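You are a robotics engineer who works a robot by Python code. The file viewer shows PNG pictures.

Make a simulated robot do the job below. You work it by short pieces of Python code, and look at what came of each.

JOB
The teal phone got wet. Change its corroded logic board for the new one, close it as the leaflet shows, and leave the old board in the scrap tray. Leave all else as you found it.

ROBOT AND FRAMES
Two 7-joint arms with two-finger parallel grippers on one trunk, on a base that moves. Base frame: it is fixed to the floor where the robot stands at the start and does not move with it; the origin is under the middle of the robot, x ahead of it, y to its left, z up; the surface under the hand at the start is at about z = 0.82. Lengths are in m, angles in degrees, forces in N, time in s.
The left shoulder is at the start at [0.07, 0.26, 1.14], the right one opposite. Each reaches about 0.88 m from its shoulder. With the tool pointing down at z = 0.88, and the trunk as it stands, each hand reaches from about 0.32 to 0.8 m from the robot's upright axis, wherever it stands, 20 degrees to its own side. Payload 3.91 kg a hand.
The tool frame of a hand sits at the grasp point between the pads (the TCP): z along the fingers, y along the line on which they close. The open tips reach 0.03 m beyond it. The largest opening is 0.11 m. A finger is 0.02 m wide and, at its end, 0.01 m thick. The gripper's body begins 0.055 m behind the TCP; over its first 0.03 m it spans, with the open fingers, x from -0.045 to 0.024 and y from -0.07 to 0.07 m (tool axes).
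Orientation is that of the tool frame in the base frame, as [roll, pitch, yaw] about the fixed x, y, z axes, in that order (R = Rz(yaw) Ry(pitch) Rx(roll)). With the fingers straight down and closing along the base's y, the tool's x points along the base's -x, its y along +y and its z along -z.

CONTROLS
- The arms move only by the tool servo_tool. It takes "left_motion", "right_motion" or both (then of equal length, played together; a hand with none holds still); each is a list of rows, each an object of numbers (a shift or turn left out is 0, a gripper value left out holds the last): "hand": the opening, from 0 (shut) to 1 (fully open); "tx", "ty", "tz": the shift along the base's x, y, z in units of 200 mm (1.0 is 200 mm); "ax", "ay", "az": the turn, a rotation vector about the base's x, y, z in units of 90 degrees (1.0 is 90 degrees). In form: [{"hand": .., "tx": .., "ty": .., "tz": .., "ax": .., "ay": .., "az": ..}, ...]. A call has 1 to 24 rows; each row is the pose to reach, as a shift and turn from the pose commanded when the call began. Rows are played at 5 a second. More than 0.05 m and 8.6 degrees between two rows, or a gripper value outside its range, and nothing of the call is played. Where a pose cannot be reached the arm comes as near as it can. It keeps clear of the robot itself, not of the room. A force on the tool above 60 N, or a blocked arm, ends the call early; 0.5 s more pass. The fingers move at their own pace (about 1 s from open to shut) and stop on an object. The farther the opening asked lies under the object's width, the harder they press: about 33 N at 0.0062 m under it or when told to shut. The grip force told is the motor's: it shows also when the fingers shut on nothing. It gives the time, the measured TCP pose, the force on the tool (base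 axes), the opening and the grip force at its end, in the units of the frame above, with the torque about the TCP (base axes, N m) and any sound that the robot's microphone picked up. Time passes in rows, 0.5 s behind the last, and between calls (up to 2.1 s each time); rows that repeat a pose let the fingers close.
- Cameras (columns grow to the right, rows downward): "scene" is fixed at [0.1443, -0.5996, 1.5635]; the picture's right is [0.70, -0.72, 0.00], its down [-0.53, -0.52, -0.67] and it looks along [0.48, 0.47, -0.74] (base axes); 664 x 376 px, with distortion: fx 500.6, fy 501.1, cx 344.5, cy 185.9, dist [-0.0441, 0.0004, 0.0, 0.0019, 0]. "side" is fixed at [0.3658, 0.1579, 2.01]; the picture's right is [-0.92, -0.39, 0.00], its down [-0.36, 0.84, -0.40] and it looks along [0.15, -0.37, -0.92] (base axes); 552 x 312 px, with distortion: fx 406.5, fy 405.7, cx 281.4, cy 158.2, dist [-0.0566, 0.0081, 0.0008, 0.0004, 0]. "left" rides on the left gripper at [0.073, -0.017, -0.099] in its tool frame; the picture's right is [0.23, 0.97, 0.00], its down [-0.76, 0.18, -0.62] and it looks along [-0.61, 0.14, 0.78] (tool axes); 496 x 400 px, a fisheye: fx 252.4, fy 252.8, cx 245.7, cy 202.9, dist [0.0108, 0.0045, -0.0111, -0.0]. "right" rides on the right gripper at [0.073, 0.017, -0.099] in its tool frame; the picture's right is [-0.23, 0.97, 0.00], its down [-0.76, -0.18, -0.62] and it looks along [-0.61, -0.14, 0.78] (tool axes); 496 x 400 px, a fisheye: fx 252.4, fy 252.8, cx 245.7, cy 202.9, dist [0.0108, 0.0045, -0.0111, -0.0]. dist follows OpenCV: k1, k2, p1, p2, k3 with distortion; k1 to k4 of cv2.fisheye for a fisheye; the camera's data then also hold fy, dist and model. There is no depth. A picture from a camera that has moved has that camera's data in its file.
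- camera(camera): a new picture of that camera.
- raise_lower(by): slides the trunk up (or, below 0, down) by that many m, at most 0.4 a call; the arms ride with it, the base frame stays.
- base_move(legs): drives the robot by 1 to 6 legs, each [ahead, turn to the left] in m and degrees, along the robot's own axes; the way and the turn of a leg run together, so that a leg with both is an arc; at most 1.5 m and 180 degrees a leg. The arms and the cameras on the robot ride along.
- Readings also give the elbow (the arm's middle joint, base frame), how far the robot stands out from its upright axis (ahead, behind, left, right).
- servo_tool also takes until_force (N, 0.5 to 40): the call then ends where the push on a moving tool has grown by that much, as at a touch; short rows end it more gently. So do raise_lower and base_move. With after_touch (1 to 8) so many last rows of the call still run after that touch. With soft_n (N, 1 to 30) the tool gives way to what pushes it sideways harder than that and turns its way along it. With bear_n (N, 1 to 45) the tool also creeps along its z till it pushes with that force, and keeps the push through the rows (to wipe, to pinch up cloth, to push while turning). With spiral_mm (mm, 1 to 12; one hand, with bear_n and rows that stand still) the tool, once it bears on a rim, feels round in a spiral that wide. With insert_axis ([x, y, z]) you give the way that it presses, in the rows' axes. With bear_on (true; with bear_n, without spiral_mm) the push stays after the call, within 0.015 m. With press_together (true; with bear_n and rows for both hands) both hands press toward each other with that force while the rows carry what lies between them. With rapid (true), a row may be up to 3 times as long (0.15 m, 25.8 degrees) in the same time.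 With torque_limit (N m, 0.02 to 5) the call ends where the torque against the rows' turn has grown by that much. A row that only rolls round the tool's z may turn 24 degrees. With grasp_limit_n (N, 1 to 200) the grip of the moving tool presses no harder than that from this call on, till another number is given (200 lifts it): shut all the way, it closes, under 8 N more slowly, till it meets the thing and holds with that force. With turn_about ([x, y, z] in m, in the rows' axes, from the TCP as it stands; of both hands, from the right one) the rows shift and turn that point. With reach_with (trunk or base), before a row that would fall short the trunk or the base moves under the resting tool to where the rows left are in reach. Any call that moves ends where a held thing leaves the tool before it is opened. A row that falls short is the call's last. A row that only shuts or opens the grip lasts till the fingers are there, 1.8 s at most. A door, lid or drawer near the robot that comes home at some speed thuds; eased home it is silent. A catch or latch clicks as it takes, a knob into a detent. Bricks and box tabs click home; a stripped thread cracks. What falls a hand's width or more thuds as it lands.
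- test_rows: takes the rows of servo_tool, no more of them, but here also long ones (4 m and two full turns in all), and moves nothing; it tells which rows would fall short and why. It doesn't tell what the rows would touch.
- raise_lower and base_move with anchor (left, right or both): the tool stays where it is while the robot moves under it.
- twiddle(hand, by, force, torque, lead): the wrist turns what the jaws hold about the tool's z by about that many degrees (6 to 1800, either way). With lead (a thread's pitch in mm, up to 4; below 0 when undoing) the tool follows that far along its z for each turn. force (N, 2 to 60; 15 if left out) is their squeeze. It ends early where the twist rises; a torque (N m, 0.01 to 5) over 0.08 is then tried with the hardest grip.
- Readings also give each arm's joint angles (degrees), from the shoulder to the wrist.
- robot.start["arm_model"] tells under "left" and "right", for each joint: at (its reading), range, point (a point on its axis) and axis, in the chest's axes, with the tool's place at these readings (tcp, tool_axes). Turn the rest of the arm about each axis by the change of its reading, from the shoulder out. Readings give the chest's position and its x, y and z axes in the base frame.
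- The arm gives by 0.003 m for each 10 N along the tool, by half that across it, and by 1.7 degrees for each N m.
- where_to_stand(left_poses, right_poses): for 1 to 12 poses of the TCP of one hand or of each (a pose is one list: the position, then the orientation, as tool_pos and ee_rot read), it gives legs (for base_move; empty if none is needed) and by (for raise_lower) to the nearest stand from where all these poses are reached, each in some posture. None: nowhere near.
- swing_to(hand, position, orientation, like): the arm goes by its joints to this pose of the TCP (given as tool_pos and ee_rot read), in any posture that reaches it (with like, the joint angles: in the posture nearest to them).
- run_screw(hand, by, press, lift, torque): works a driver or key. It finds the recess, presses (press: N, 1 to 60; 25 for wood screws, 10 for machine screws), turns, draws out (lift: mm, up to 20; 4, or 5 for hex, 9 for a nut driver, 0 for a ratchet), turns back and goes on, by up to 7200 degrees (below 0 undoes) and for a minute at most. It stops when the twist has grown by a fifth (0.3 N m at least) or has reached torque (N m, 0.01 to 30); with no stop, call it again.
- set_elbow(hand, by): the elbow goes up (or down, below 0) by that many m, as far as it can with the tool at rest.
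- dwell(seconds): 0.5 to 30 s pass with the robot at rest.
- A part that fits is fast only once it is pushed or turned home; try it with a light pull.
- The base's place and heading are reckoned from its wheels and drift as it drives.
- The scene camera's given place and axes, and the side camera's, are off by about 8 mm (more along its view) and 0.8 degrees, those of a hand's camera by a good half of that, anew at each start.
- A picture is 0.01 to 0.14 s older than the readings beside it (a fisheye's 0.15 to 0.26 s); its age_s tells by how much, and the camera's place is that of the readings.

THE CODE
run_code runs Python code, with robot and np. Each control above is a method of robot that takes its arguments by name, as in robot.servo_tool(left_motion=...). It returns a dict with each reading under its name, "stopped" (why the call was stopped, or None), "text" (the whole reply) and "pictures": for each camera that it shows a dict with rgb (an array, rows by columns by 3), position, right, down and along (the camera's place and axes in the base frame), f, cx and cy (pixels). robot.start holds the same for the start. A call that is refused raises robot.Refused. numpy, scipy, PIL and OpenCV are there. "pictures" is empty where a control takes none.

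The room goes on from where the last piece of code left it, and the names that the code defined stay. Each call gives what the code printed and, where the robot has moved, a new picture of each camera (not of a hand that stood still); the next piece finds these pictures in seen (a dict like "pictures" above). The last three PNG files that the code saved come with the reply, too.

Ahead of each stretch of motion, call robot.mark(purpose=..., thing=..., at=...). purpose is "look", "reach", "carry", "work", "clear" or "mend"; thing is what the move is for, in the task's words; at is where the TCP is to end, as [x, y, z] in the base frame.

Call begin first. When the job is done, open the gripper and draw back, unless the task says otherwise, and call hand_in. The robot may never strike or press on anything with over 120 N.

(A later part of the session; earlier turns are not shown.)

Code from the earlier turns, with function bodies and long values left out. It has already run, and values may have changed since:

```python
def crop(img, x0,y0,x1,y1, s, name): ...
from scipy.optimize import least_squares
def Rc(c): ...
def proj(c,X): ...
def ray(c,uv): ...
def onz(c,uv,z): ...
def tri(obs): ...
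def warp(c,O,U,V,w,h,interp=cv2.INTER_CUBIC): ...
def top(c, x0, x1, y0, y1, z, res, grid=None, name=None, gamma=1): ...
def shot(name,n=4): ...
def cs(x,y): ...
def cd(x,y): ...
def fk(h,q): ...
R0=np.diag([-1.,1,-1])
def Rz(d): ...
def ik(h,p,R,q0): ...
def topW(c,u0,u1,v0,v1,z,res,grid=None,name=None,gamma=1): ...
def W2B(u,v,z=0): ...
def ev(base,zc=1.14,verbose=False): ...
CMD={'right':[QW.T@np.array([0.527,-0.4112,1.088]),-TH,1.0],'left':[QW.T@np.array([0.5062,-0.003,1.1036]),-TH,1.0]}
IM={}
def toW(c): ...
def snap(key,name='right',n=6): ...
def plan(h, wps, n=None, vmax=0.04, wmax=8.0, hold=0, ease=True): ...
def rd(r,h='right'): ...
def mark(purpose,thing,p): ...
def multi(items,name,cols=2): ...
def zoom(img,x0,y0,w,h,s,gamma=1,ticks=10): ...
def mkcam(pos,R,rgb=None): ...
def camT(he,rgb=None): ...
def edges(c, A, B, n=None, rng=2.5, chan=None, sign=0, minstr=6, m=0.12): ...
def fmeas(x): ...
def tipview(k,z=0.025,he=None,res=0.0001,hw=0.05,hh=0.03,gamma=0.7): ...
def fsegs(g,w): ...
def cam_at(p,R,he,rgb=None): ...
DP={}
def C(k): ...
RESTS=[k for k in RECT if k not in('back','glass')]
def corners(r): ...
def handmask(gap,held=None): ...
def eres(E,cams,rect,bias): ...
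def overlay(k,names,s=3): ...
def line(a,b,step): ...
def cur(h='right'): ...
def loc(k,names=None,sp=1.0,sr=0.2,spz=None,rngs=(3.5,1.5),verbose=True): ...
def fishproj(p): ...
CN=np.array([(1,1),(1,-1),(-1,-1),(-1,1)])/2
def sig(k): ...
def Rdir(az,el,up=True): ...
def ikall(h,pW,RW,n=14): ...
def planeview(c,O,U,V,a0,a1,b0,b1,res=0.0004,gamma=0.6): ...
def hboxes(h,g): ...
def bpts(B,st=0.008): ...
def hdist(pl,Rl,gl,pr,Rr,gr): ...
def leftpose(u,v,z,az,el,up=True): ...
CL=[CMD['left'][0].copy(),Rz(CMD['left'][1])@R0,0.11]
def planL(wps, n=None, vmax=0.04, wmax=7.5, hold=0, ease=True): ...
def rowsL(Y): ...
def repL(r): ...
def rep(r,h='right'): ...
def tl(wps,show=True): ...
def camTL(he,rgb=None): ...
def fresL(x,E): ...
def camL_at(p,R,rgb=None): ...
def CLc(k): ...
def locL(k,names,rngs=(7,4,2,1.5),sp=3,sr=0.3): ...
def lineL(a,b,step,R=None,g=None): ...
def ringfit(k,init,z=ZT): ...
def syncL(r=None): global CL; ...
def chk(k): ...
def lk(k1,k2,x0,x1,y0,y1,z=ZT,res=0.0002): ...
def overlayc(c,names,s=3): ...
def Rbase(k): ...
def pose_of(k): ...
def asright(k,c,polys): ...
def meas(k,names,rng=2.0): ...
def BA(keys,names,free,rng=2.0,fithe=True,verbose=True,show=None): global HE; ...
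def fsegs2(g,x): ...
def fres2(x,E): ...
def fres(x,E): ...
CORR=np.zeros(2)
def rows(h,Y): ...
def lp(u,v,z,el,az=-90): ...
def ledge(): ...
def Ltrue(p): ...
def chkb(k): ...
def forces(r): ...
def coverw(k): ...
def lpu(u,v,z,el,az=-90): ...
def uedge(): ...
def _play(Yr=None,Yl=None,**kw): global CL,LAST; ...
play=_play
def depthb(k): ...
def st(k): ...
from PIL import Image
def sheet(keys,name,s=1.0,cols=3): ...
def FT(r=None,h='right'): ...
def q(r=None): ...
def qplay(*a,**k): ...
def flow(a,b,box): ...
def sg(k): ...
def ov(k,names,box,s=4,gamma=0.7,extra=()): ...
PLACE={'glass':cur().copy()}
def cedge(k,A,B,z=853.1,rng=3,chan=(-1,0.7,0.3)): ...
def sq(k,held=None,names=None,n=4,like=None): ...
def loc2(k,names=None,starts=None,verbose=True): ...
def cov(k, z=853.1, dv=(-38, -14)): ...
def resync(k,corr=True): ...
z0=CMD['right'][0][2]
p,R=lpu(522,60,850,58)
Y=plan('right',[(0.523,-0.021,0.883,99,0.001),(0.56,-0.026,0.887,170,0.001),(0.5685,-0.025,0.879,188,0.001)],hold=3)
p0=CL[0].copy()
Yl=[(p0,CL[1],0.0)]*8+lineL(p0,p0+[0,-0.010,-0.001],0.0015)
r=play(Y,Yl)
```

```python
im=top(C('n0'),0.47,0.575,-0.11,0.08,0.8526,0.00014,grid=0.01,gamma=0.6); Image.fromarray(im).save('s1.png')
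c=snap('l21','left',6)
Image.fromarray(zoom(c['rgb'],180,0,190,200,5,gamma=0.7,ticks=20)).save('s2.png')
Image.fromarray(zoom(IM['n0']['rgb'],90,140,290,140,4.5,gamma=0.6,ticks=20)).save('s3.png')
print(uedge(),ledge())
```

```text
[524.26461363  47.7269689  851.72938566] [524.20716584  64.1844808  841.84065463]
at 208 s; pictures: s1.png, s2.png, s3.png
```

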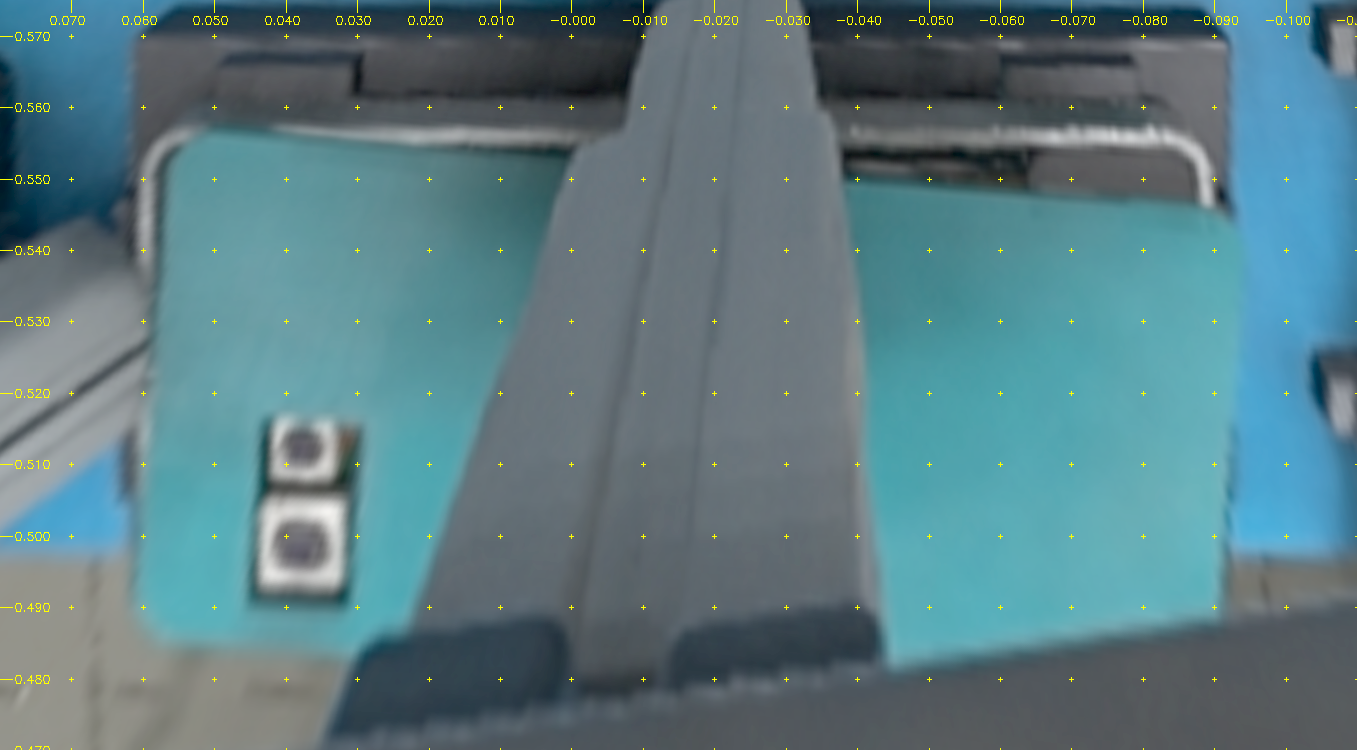

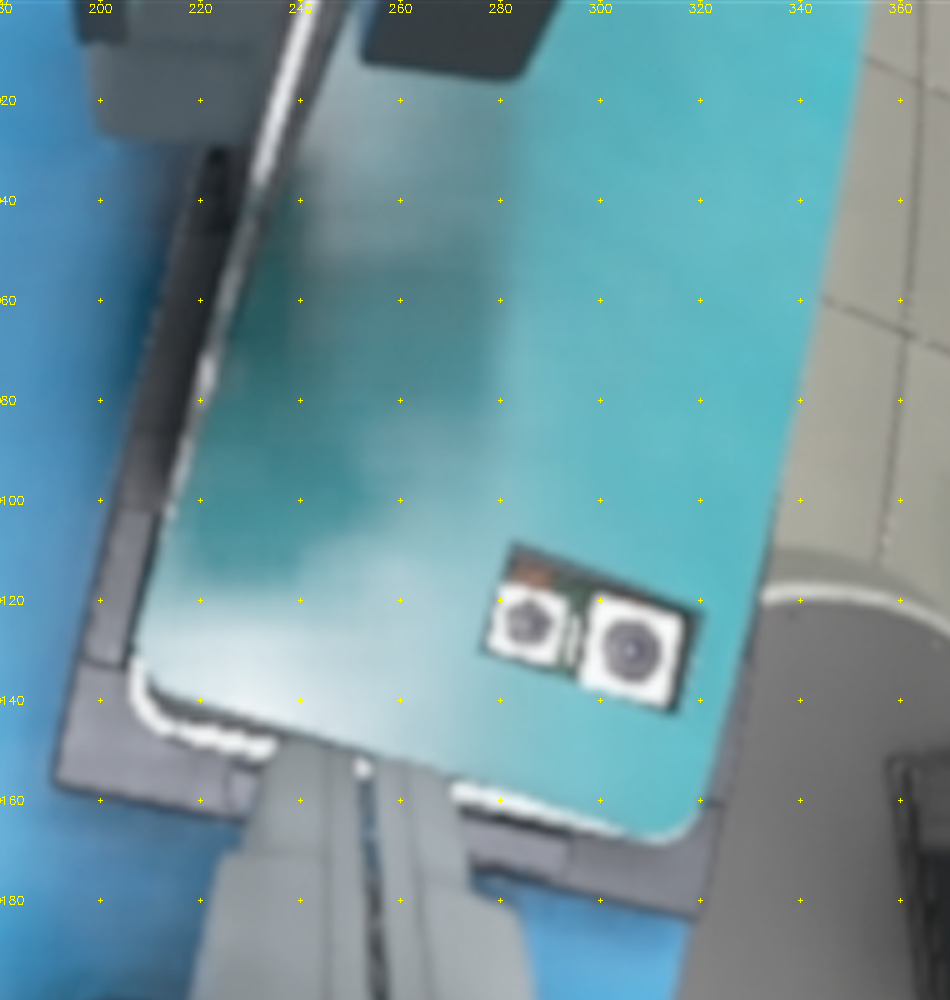

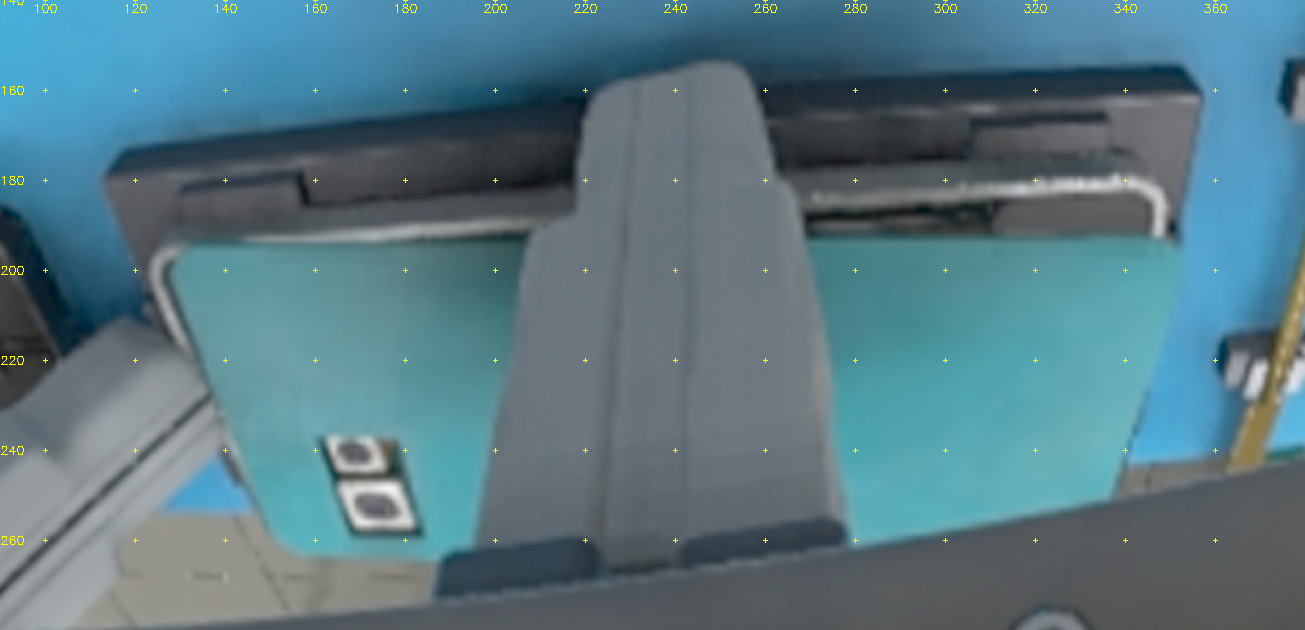

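```python
def fitrect(k,r0,chan,z=None,size=True,rng=(4,2,1.2),m=0.12,sides=(0,1,2,3),minstr=3,verbose=True,sign=1,ang=True):
    # r0: [u,v,du,dv,z,ang] ; edges in one picture
    c=C(k); M=handmask(IM[k]['read']['right_finger_gap'],IM[k].get('held')); r=np.array(r0,float)
    for rg in rng:
        E=[]; cs_=corners(r); ctr=np.mean(cs_,0)
        for j in sides:
            A,B=cs_[j],cs_[(j+1)%4]; ts=np.linspace(0,1,21); ok=proj(c,A+ts[:,None]*(B-A))[:,0]>-900
            if ok.sum()<4: continue
            t0,t1=ts[ok][0],ts[ok][-1]; A2,B2=A+t0*(B-A),A+t1*(B-A); mid=(A2+B2)/2
            inw=proj(c,mid+0.01*(ctr-(A+B)/2))-proj(c,mid); d=proj(c,mid+0.01*(B-A))-proj(c,mid); sg_=np.sign(-d[1]*inw[0]+d[0]*inw[1])
            t,uv,nn,st_=edges(c,A2,B2,rng=rg,chan=chan,sign=sg_*sign if (chan and sign) else 0,minstr=minstr,m=m)
            if len(t)==0: continue
            ok=~M[uv[:,1].round().astype(int),uv[:,0].round().astype(int)]
            if ok.any(): E.append((j,np.atleast_2d(onz(c,uv[ok],r[4]/1000))[:,:2]*1000))
        def f(x):
            a=np.radians(x[4]); o=[]
            for j,P in E:
                d=P-x[:2]; l=np.c_[d[:,0]*np.cos(a)+d[:,1]*np.sin(a),-d[:,0]*np.sin(a)+d[:,1]*np.cos(a)]
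                mid=(CN[j]+CN[(j+1)%4])/2; ax=int(abs(mid[1])>abs(mid[0])); o.append((l[:,ax]-mid[ax]*x[2+ax])/0.15)
            return np.r_[np.concatenate(o),(x[:2]-r0[:2])/10,(x[2:4]-np.array(r0[2:4]))/(3 if size else 0.01),(x[4]-r0[5])/(5 if ang else 0.01)]
        s=least_squares(f,np.r_[r[:4],r[5]],loss='soft_l1'); r=np.r_[s.x[:4],r[4],s.x[4]]
    if verbose: print('   rect',r.round(2),'pts',{j:len(P) for j,P in E},'mad',(np.median(np.abs(s.fun[:-5]))*0.15).round(2))
    return r
print(CN)
rc=fitrect('n0',[515.6,-16.5,71.9,151.2,852.4,-4.0],(-1,0.7,0.3),size=False)
rc=fitrect('n0',[515.6,-16.5,71.9,151.2,852.4,-4.0],(-1,0.7,0.3),size=True)
Image.fromarray(ov('n0',[],(90,140,290,140),4.5,extra=[corners(rc)])).save('s1.png')
```

```text
[[ 0.5  0.5]
 [ 0.5 -0.5]
 [-0.5 -0.5]
 [-0.5  0.5]]
   rect [515.44 -16.41  71.9  151.19 852.4   -4.51] pts {0: 16, 1: 8, 3: 30} mad 0.13
   rect [515.48 -16.1   71.89 150.44 852.4   -4.48] pts {0: 16, 1: 9, 3: 30} mad 0.09
at 208 s; pictures: s1.png
```

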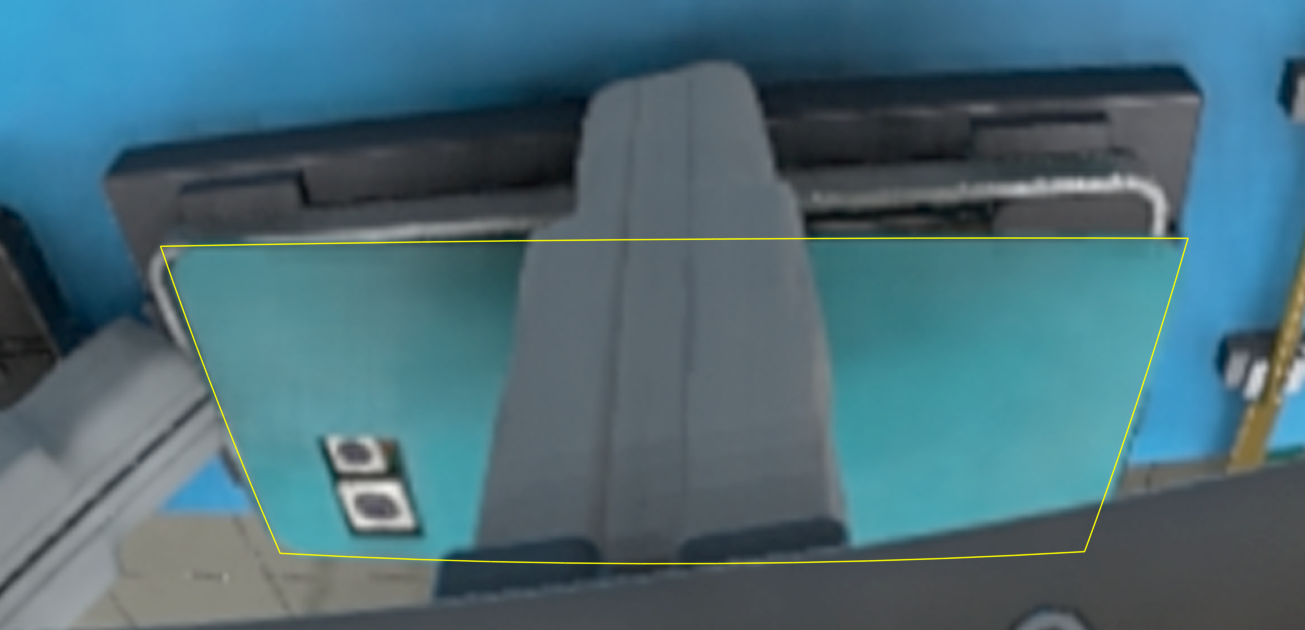

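```python
mark('reach','back cover of the teal phone',[0.5154,-0.0163,0.8772])
resync('n0')
p0=CL[0].copy()
Yl=planL([(p0+[0,0.010,0.002],CL[1],0.0),(p0+[0,0.018,0.006],CL[1],0.0),(p0+[0,0.045,0.022],CL[1],0.0)],n=8,hold=1)
Y=plan('right',[(0.567,-0.023,0.885,186,0.005),(0.56,-0.022,0.890,170,0.02),(0.521,-0.0175,0.889,100,0.072),(0.5154,-0.0168,0.8815,85.5,0.077)],hold=2)
Yl=Yl+[Yl[-1]]*(len(Y)-len(Yl))
print([round(hdist(l[0],l[1],0,y[:3],Rz(y[3])@R0,y[4])) for y,l in zip(Y,Yl)])
r=qplay(Y,Yl); snap('n1',n=5); IM['n1']['held']=(-0.1,-0.045,-0.06,-0.03); loc2('n1')
rc=fitrect('n1',[515.4,-16.3,71.9,151.2,852.9,-4.5],(-1,0.7,0.3),size=True)
```

```text
resync [-0.79  2.01 -0.22] corr [-0.15 -0.33]
[5, 8, 10, 12, 18, 26, 31, 33, 33, 34, 36, 39, 42, 45, 48, 48, 48, 48]
t212.5 cmd [515.4 -16.8 881.5] read [514.2 -16.7 880.1] F [ 0.2 -0.  -0.1] T [ 0.   -0.01 -0.01] gap 76.9 G 0.0 FL [ 0.3  0.1 -0.2] 
   n1 tip [515.05 -17.34 855.91] tilt [ 0.15 -0.76  0.14] score 110/116
   rect [514.25 -17.33  71.65 150.69 852.9   -4.92] pts {0: 19, 1: 30, 2: 24, 3: 24} mad 0.08
at 212 s; pictures: scene, right, left, side
```

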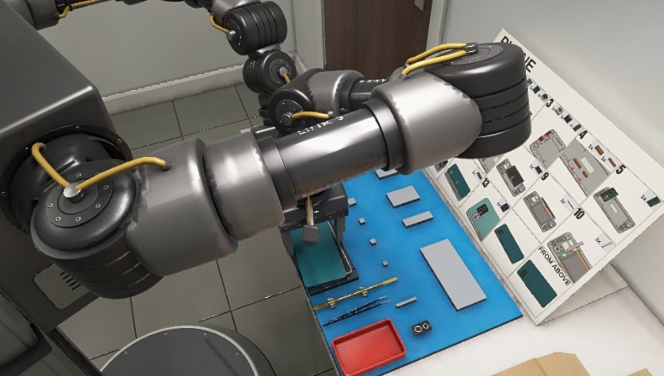

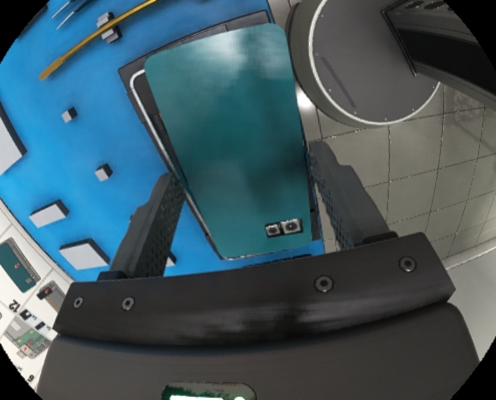

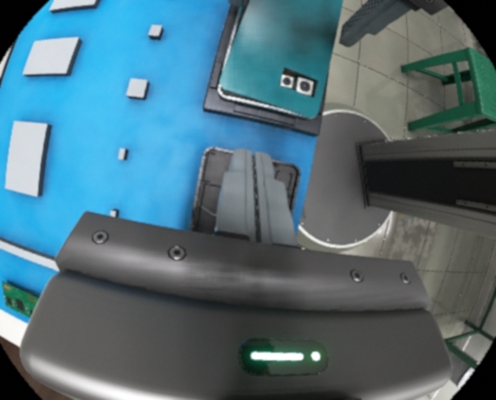

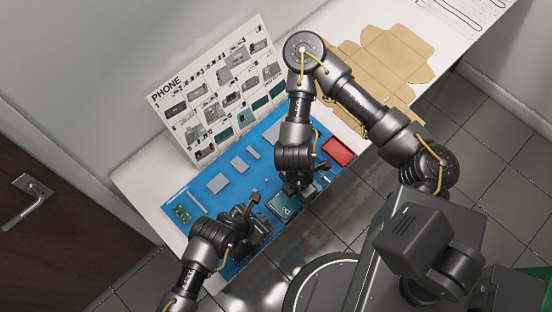

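```python
resync('n1'); CORR[:]=(-0.15,0.6)
Y=np.array([[0.5145,-0.0172,0.8795,85.2,0.077],[0.5143,-0.0172,0.878,85.0,0.077]]+[[0.5143,-0.0172,0.8764,85.0,0.077]]*3)
r=qplay(Y); snap('n2',n=4); IM['n2']['held']=(-0.1,-0.045,-0.06,-0.03); loc2('n2')
```

```text
resync [-0.35 -0.54 -0.59] corr [-0.15  0.76]
t213.5 cmd [514.3 -17.2 876.4] read [513.7 -15.6 877.1] F [-0.1 -0.2 -0.5] T [-0.   -0.02  0.02] gap 76.9 G 0.1 FL [ 0.4 -0.1  0.2] 
   n2 tip [514.25 -16.46 852.95] tilt [ 0.32 -0.2   0.24] score 107/113
at 214 s; pictures: scene, right, side
```

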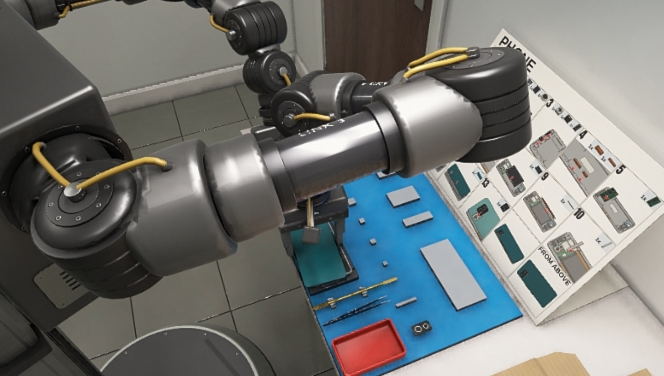

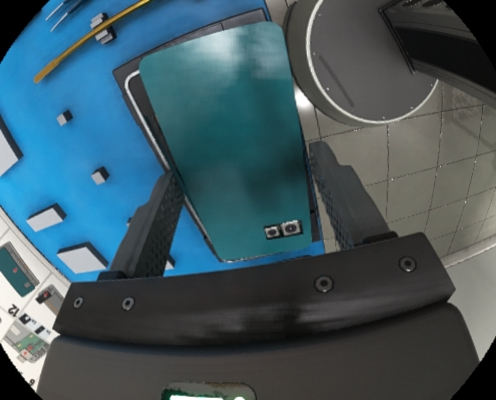

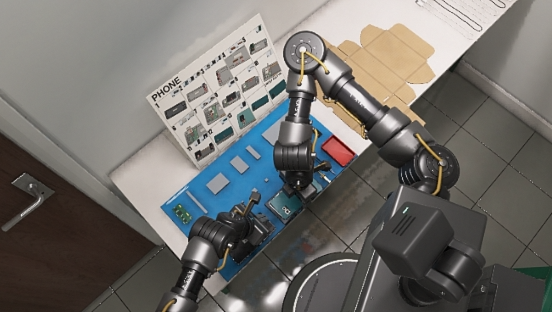

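```python
CORR[:]=(-0.2,0.05)
r=qplay(np.array([[0.5143,-0.0175,0.8750,85.0,0.077]]*4)); snap('n3',n=4); IM['n3']['held']=(-0.1,-0.045,-0.06,-0.03); a=loc2('n3')
if FT(r)[0][2]>0.7 or a[2]<852.0:
    r=qplay(np.array([[0.5143,-0.0175,0.8750,85.0,0.0]]*4),grasp_limit_n=8); snap('n4',n=4); IM['n4']['held']=(-0.1,-0.045,-0.06,-0.03); loc2('n4')
```

```text
t214.4 cmd [514.3 -17.5 875. ] read [513.9 -17.  878.2] F [0.2 1.8 1.9] T [ 0.05 -0.07  0.03] gap 76.9 G 0.1 FL [-0.6 -0.  -0.4] 
   n3 tip [514.47 -16.68 851.79] tilt [-0.08 -0.18  0.2 ] score 105/111
t215.8 cmd [514.3 -17.5 875. ] read [513.9 -17.2 878.1] F [0.3 0.3 1.4] T [ 0.02 -0.02 -0.01] gap 71.3 G 8.7 FL [-0.  -0.1  0.1] 
   n4 tip [514.38 -17.07 851.67] tilt [-0.08 -0.36  0.2 ] score 109/116
at 216 s; pictures: scene, right, side
```

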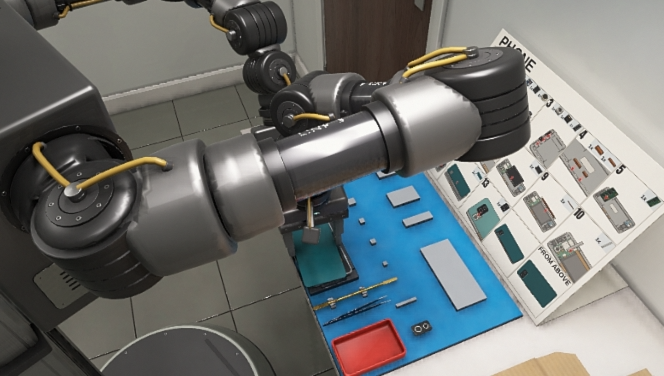

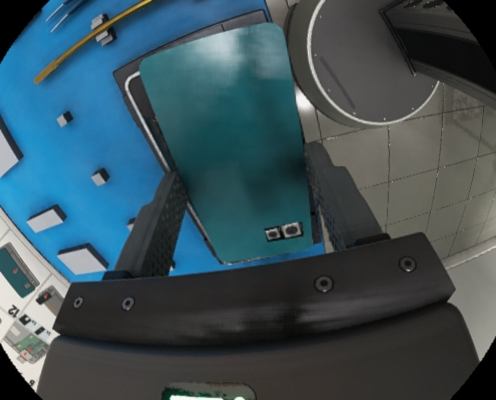

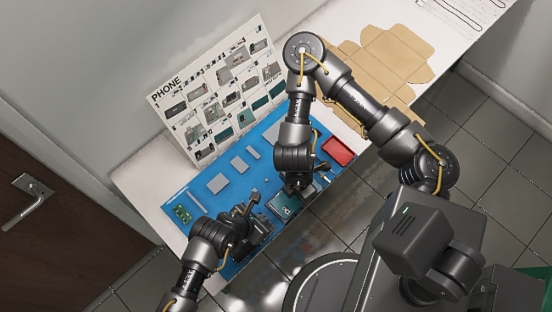

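```python
mark('carry','back cover of the teal phone',[0.712,-0.149,0.866])
Y=np.array([[0.5143,-0.0175,0.8765,85,0],[0.5143,-0.0175,0.879,85,0],[0.5143,-0.0175,0.882,85,0],[0.5143,-0.0175,0.882,85,0],[0.5143,-0.0175,0.882,85,0]])
r=qplay(Y); snap('n5',n=4); IM['n5']['held']=(-0.1,-0.045,-0.06,-0.03); loc2('n5')
B={'bottomNR':(262,15,292,42),'bottomFR':(134,50,160,78),'topFR':(205,245,235,268),'farEdge':(150,110,175,150)}
print({n:flow('n4','n5',x) for n,x in B.items()})
```

```text
t216.9 cmd [514.3 -17.5 882. ] read [514.1 -17.1 882.1] F [-0.2  0.3  0. ] T [0.03 0.01 0.01] gap 71.3 G 8.5 FL [-0.2  0.5  0. ] 
   n5 tip [514.3  -17.05 857.41] tilt [-0.02 -0.27  0.19] score 114/121
{'bottomNR': array([-0.52,  0.2 ]), 'bottomFR': array([0.14, 0.21]), 'topFR': array([ 1.75, -2.85]), 'farEdge': None}
at 217 s; pictures: scene, right, side
```

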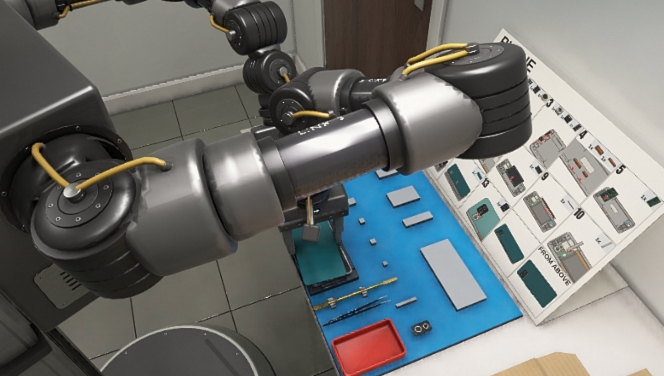

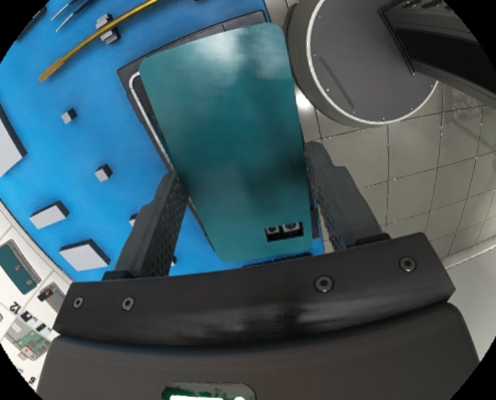

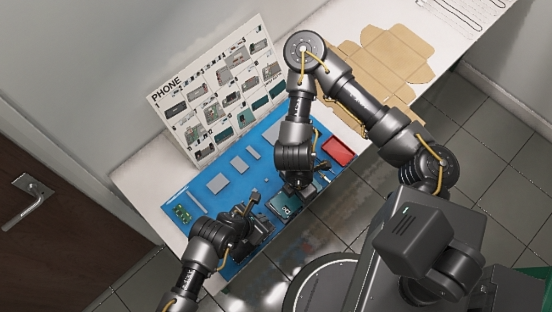

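```python
resync('n5')
Y=plan('right',[(0.520,-0.020,0.892,85.3,0),(0.60,-0.075,0.895,87,0),(0.70,-0.142,0.885,89.6,0),(0.712,-0.149,0.874,90,0)],vmax=0.028,hold=2)
r=qplay(Y); snap('n6',n=4); IM['n6']['held']=(-0.08,0.08,-0.038,0.038)
Image.fromarray(ov('n6',RESTS,(0,0,496,300),2.5)).save('s1.png')
```

```text
resync [-0.    0.45  0.41] corr [0.02 0.27]
t219.7 cmd [ 712. -149.  874.] read [ 712.9 -148.7  874.4] F [ 0.3 -0.1 -0.2] T [-0.01 -0.02  0.01] gap 71.3 G 8.7 FL [ 0.1  0.2 -0.1]
at 220 s; pictures: scene, right, side, s1.png
```

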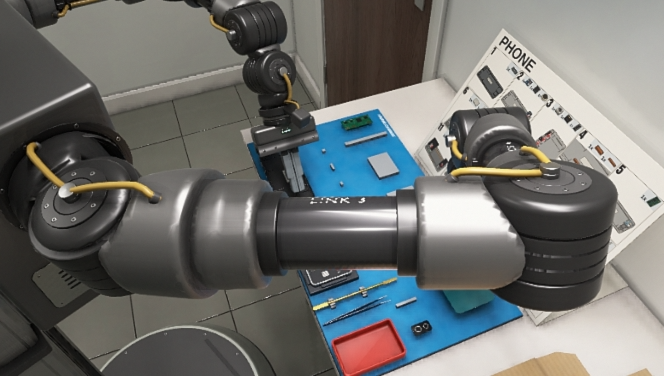

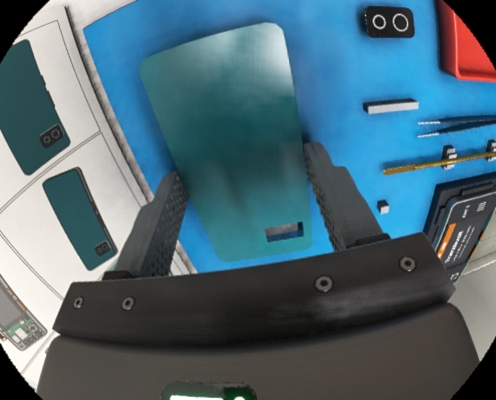

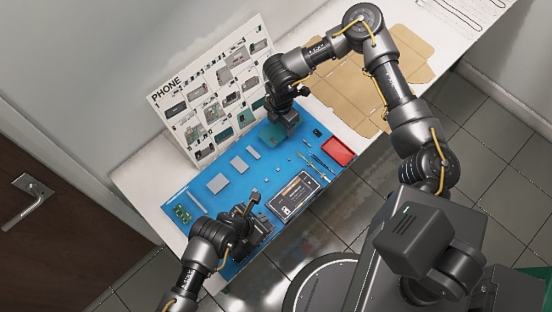

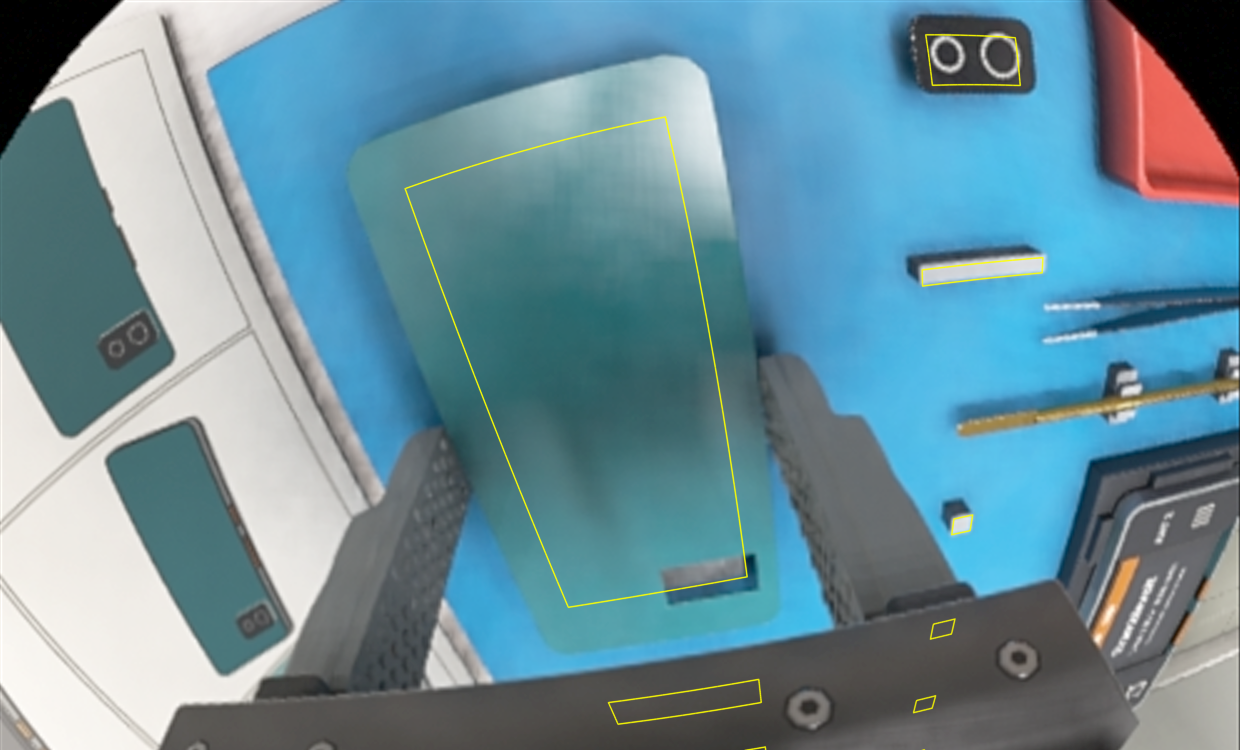

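```python
Y=np.array([[0.712,-0.149,0.871,90,0],[0.712,-0.149,0.868,90,0],[0.712,-0.149,0.8662,90,0],[0.712,-0.149,0.8656,90,0],[0.712,-0.149,0.8656,90,0],[0.712,-0.149,0.8656,90,0]])
r=qplay(Y); snap('n7',n=4); IM['n7']['held']=(-0.08,0.08,-0.038,0.038); loc2('n7',['R_brk','s1'])
print({n:flow('n6','n7',x) for n,x in {'bottomNR':(262,15,292,42),'bottomFR':(134,50,160,78),'topFR':(208,245,235,266)}.items()})
c=snap('l22','left',8); Image.fromarray(zoom(c['rgb'],190,0,170,140,7,gamma=0.6,ticks=20)).save('s1.png')
```

```text
t221.0 cmd [ 712.  -149.   865.6] read [ 711.  -148.5  866.3] F [-0.   0.1  0.2] T [-0.02  0.   -0.02] gap 71.3 G 8.3 FL [0.  0.1 0.1] 
   n7 tip [ 705.23 -142.59  830.13] tilt [-0.1  -0.43  0.24] score 52/55
{'bottomNR': array([-0.14, -0.08]), 'bottomFR': array([-1.29,  0.39]), 'topFR': array([-0.27,  0.17])}
at 221 s; pictures: scene, right, side, s1.png
```

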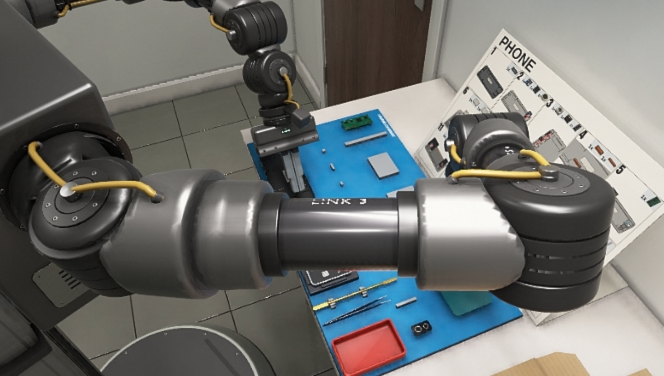

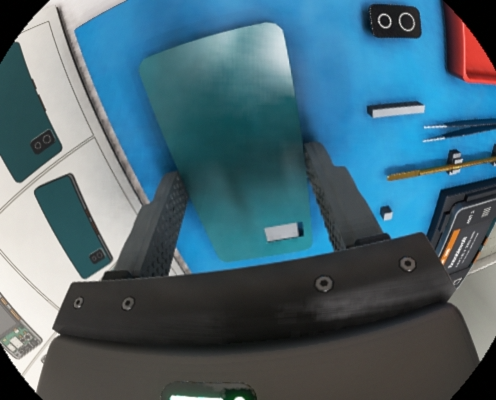

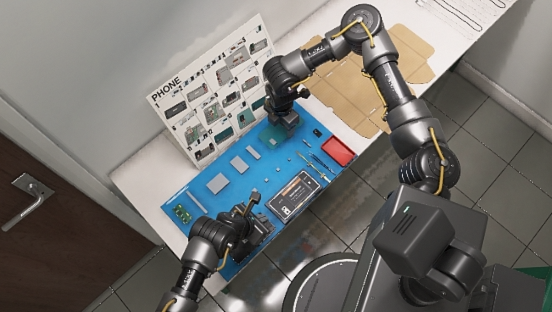

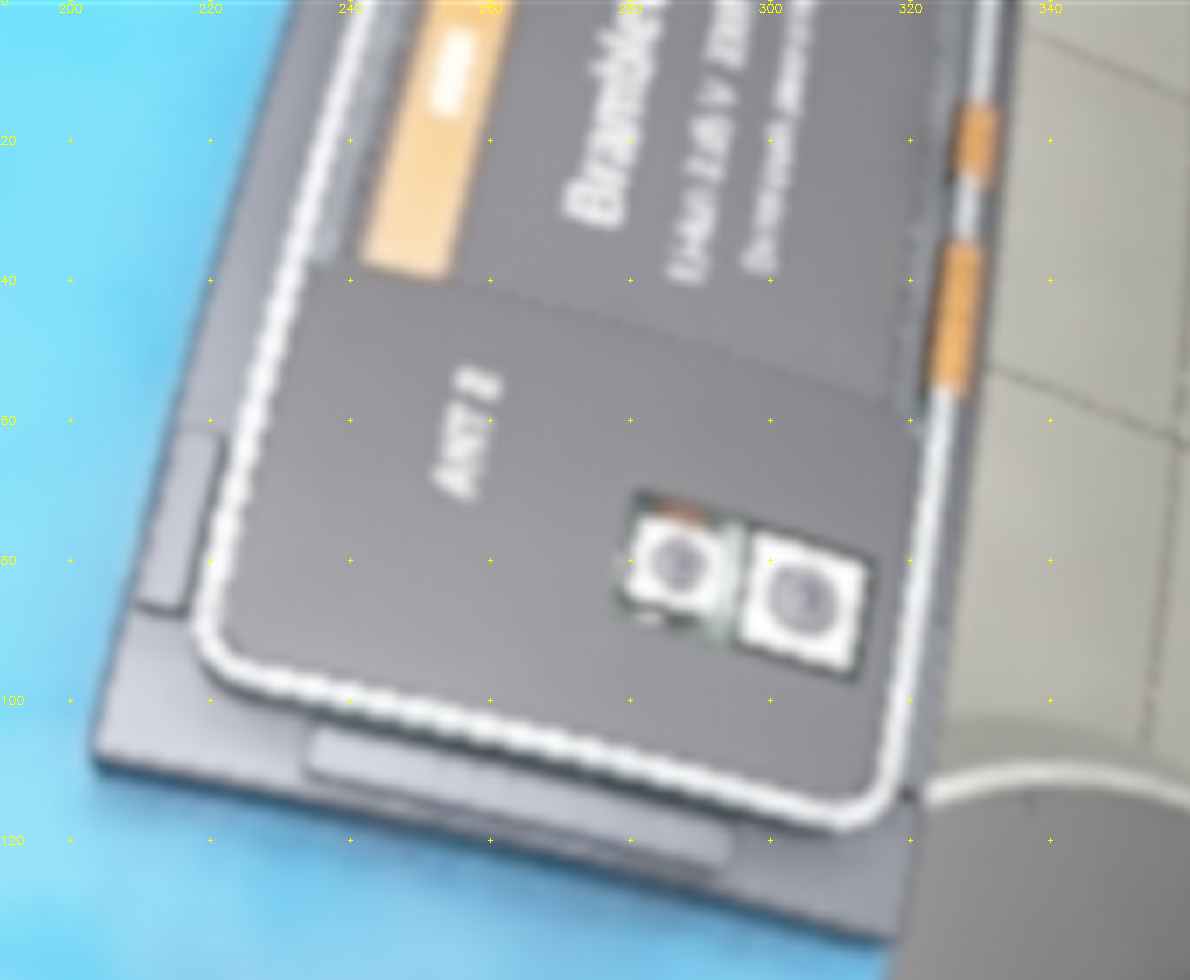

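```python
PLACE['back']=cur().copy()
mark('clear','back cover of the teal phone',[0.712,-0.149,0.88])
r=qplay(np.array([[0.712,-0.149,0.8650,90,0.0],[0.712,-0.149,0.8650,90,0.079],[0.712,-0.149,0.8650,90,0.079],[0.712,-0.149,0.8665,90,0.079]]))
snap('n8',n=3)
mark('reach','upper black cover in the phone',[0.520,0.012,0.885])
Y=plan('right',[(0.711,-0.148,0.880,90,0.079),(0.66,-0.10,0.897,90,0.08),(0.54,-0.005,0.897,90,0.085),(0.520,0.012,0.885,90,0.085)],hold=2)
print(min(round(hdist(CL[0],CL[1],0,y[:3],Rz(y[3])@R0,y[4])) for y in Y))
r=qplay(Y); snap('o0',n=12); loc2('o0')
im=top(C('o0'),0.475,0.565,-0.10,0.07,0.852,0.00012,grid=0.01,gamma=0.5); Image.fromarray(im).save('s1.png')
Image.fromarray(zoom(IM['o0']['rgb'],130,0,210,250,4.5,gamma=0.5,ticks=0)).save('s2.png')
```

```text
t222.3 cmd [ 712.  -149.   866.5] read [ 710.2 -149.   865.6] F [ 0.2 -0.5 -0.1] T [-0.01  0.01  0.  ] gap 79.3 G 0.0 FL [-0.7 -0.7  0.8] 
21
t224.9 cmd [520.  12. 885.] read [518.4  11.5 886. ] F [-0.   0.2 -0.2] T [ 0.01 -0.01 -0.02] gap 84.3 G 0.1 FL [ 0.2  0.2 -0.1] 
   o0 tip [518.32  12.58 861.2 ] tilt [-0.1   0.34  0.11] score 152/160
at 225 s; pictures: scene, right, side, s1.png, s2.png
```

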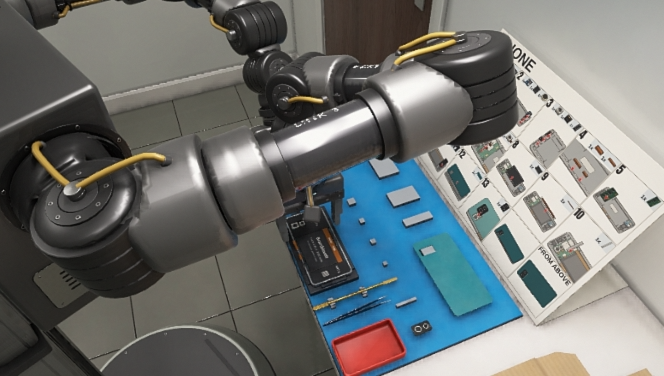

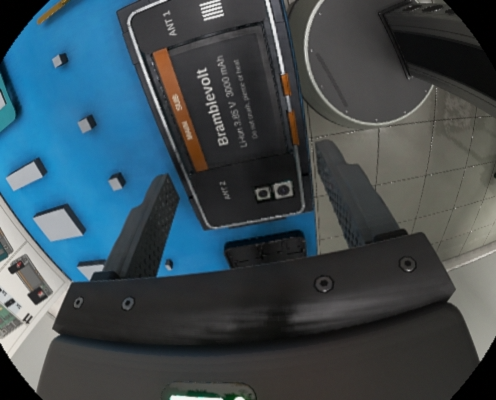

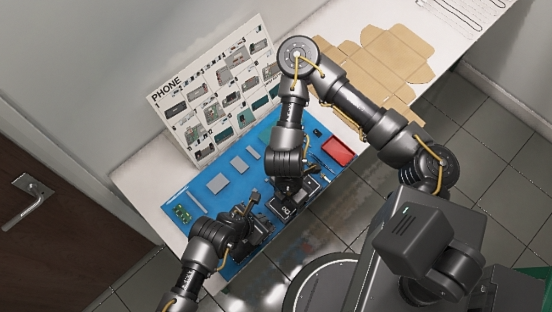

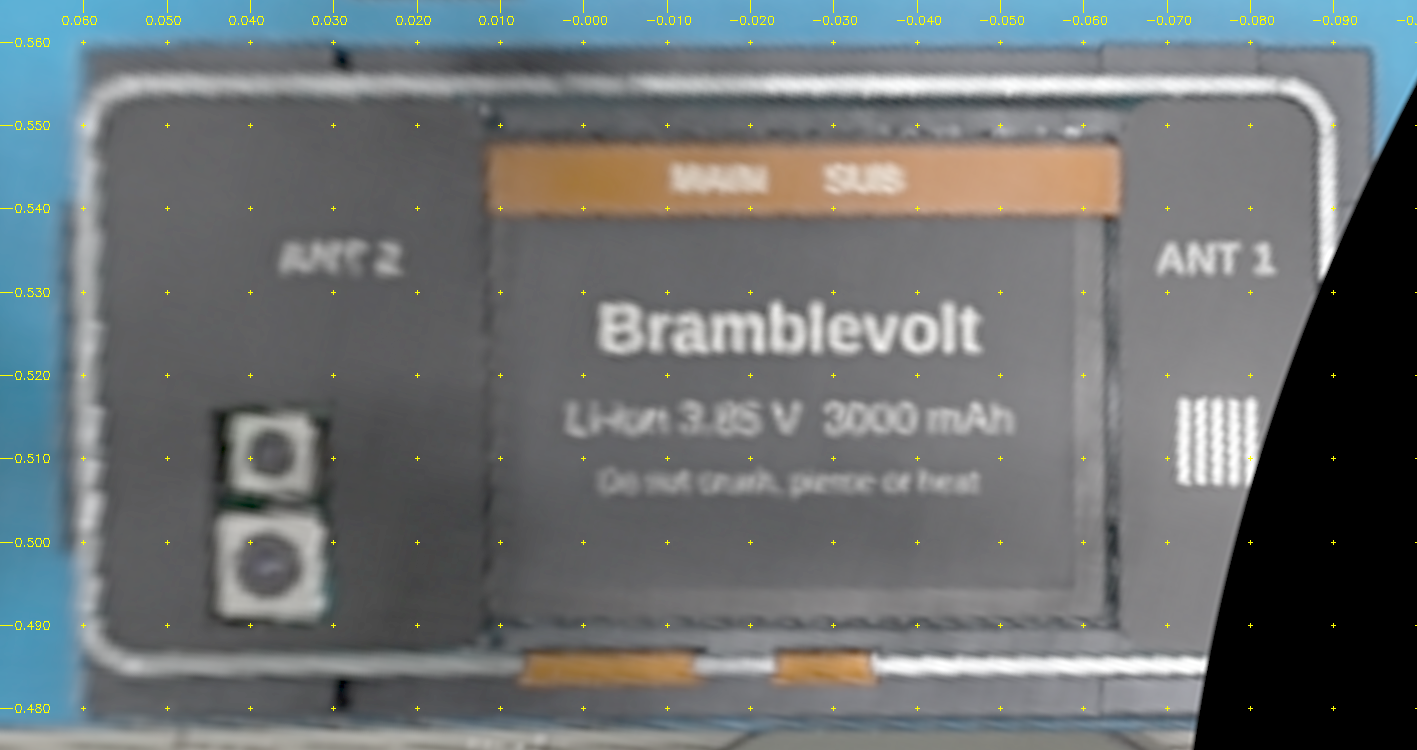

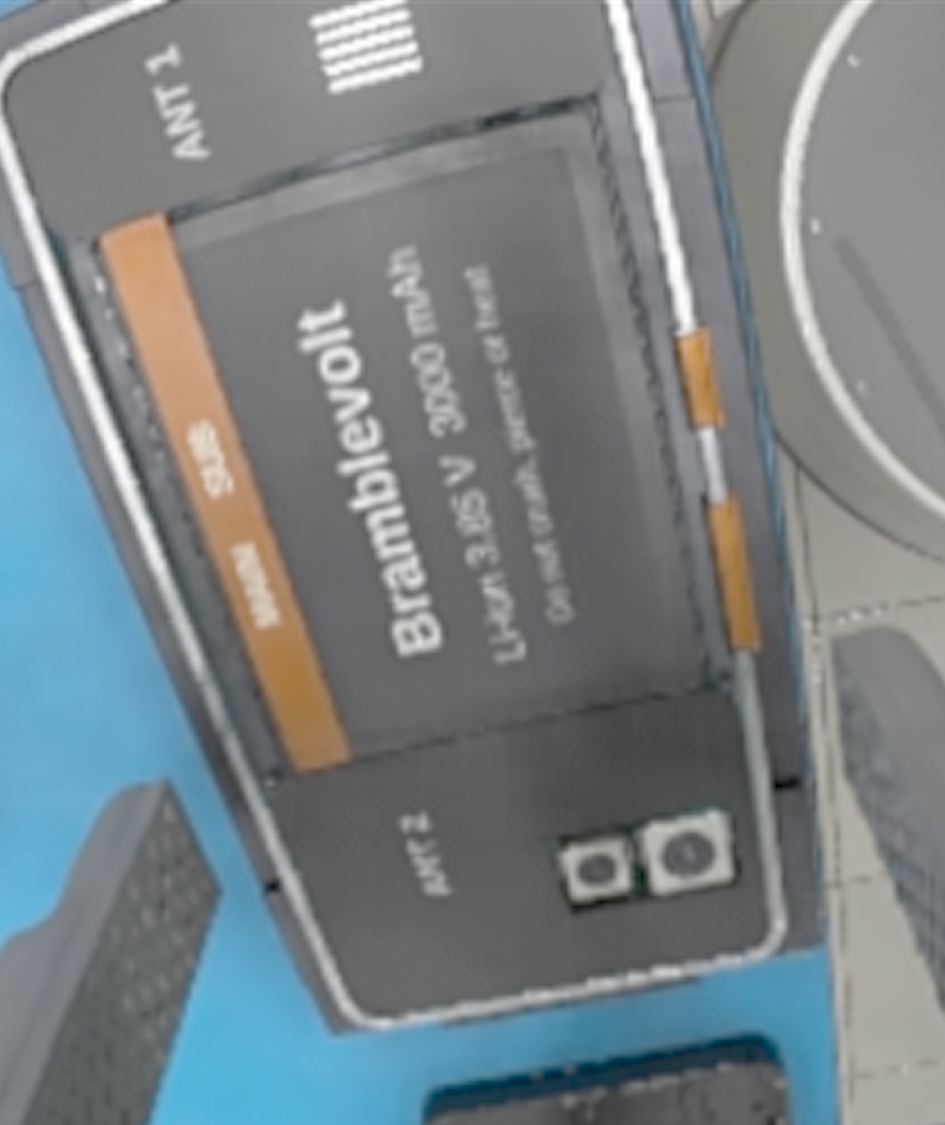

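```python
resync('o0')
mark('reach','upper black cover in the phone',[0.520,0.0005,0.8755])
Y=plan('right',[(0.5195,0.005,0.885,90,0.04),(0.520,0.0005,0.8815,90,0.001),(0.520,0.0005,0.8785,90,0.001)],hold=2)
r=qplay(Y,grasp_limit_n=12); snap('o1',n=4); a=loc2('o1')
```

```text
resync [-1.68  0.58  1.2 ] corr [ 0.1  -0.34]
t226.6 cmd [520.    0.5 878.5] read [520.2   0.5 876.9] F [-0.3  0.   0.1] T [ 0.02 -0.02  0.03] gap 62.8 G 0.1 FL [-0.   0.1  0.1] 
   o1 tip [521.79  -0.28 852.56] tilt [0.04 0.06 0.16] score 156/164
at 228 s; pictures: scene, right, side
```

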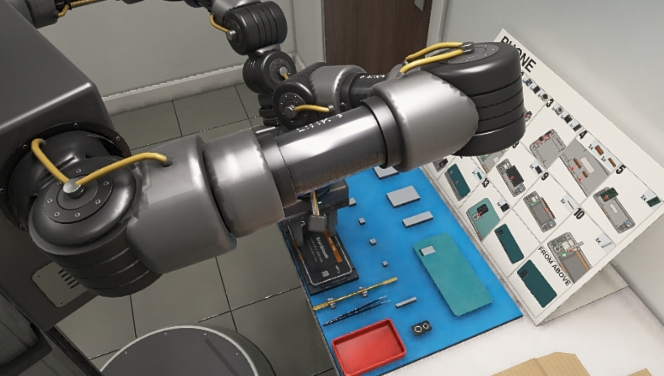

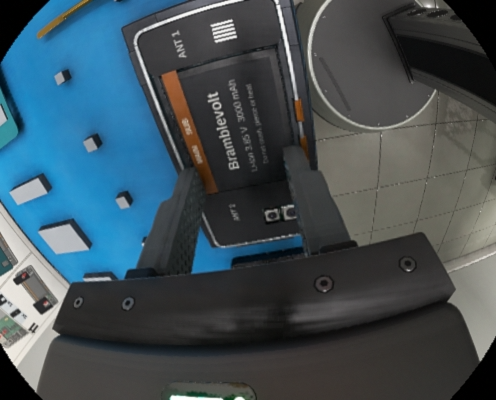

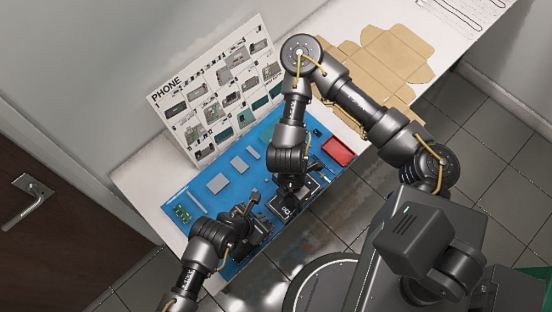

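```python
r=qplay(np.array([[0.5188,0.0008,0.8787,90,0.001]]*4),grasp_limit_n=200)
if r['right_finger_gap']<0.01:
    Y=line(cur(),[0.5188,0.0008,0.8758,90,0.001],0.001); r=qplay(np.vstack([Y,Y[-1:],Y[-1:]])); snap('o2',n=4); a=loc2('o2')
```

```text
t230.8 cmd [518.8   0.8 878.7] read [518.3   1.1 877.1] F [ 0. -0. -0.] T [ 0.02 -0.   -0.01] gap 0.2 G 23.3 FL [ 0.  -0.  -0.1] 
t231.8 cmd [518.8   0.8 875.8] read [520.1   1.  874.5] F [ 0.2  0.2 -0. ] T [0.02 0.01 0.  ] gap 0.2 G 23.2 FL [ 0.1  0.3 -0.4] 
   o2 tip [520.57   0.11 850.32] tilt [0.01 0.22 0.15] score 168/176
at 232 s; pictures: scene, right, side
```

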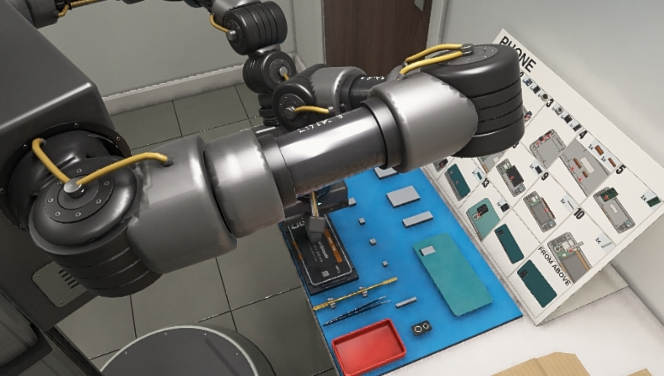

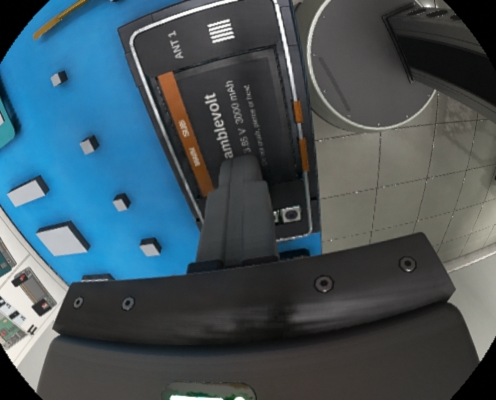

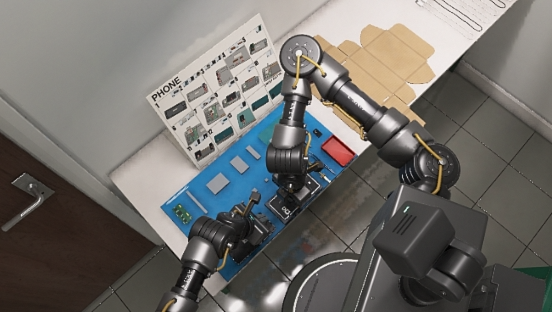

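```python
r=qplay(np.array([[0.5188,0.0012,0.8753,90,0.001]]+[[0.5188,0.0016,0.8747,90,0.001]]*3)); snap('o3',n=4); a=loc2('o3')
```

```text
t232.7 cmd [518.8   1.6 874.7] read [519.5   1.1 874.1] F [-0.2  0.2  2.8] T [-0.   -0.02 -0.01] gap 0.2 G 23.1 FL [-0.  -0.  -0.5] 
   o3 tip [520.28   1.46 849.93] tilt [0.08 0.14 0.18] score 167/177
at 233 s; pictures: scene, side
```

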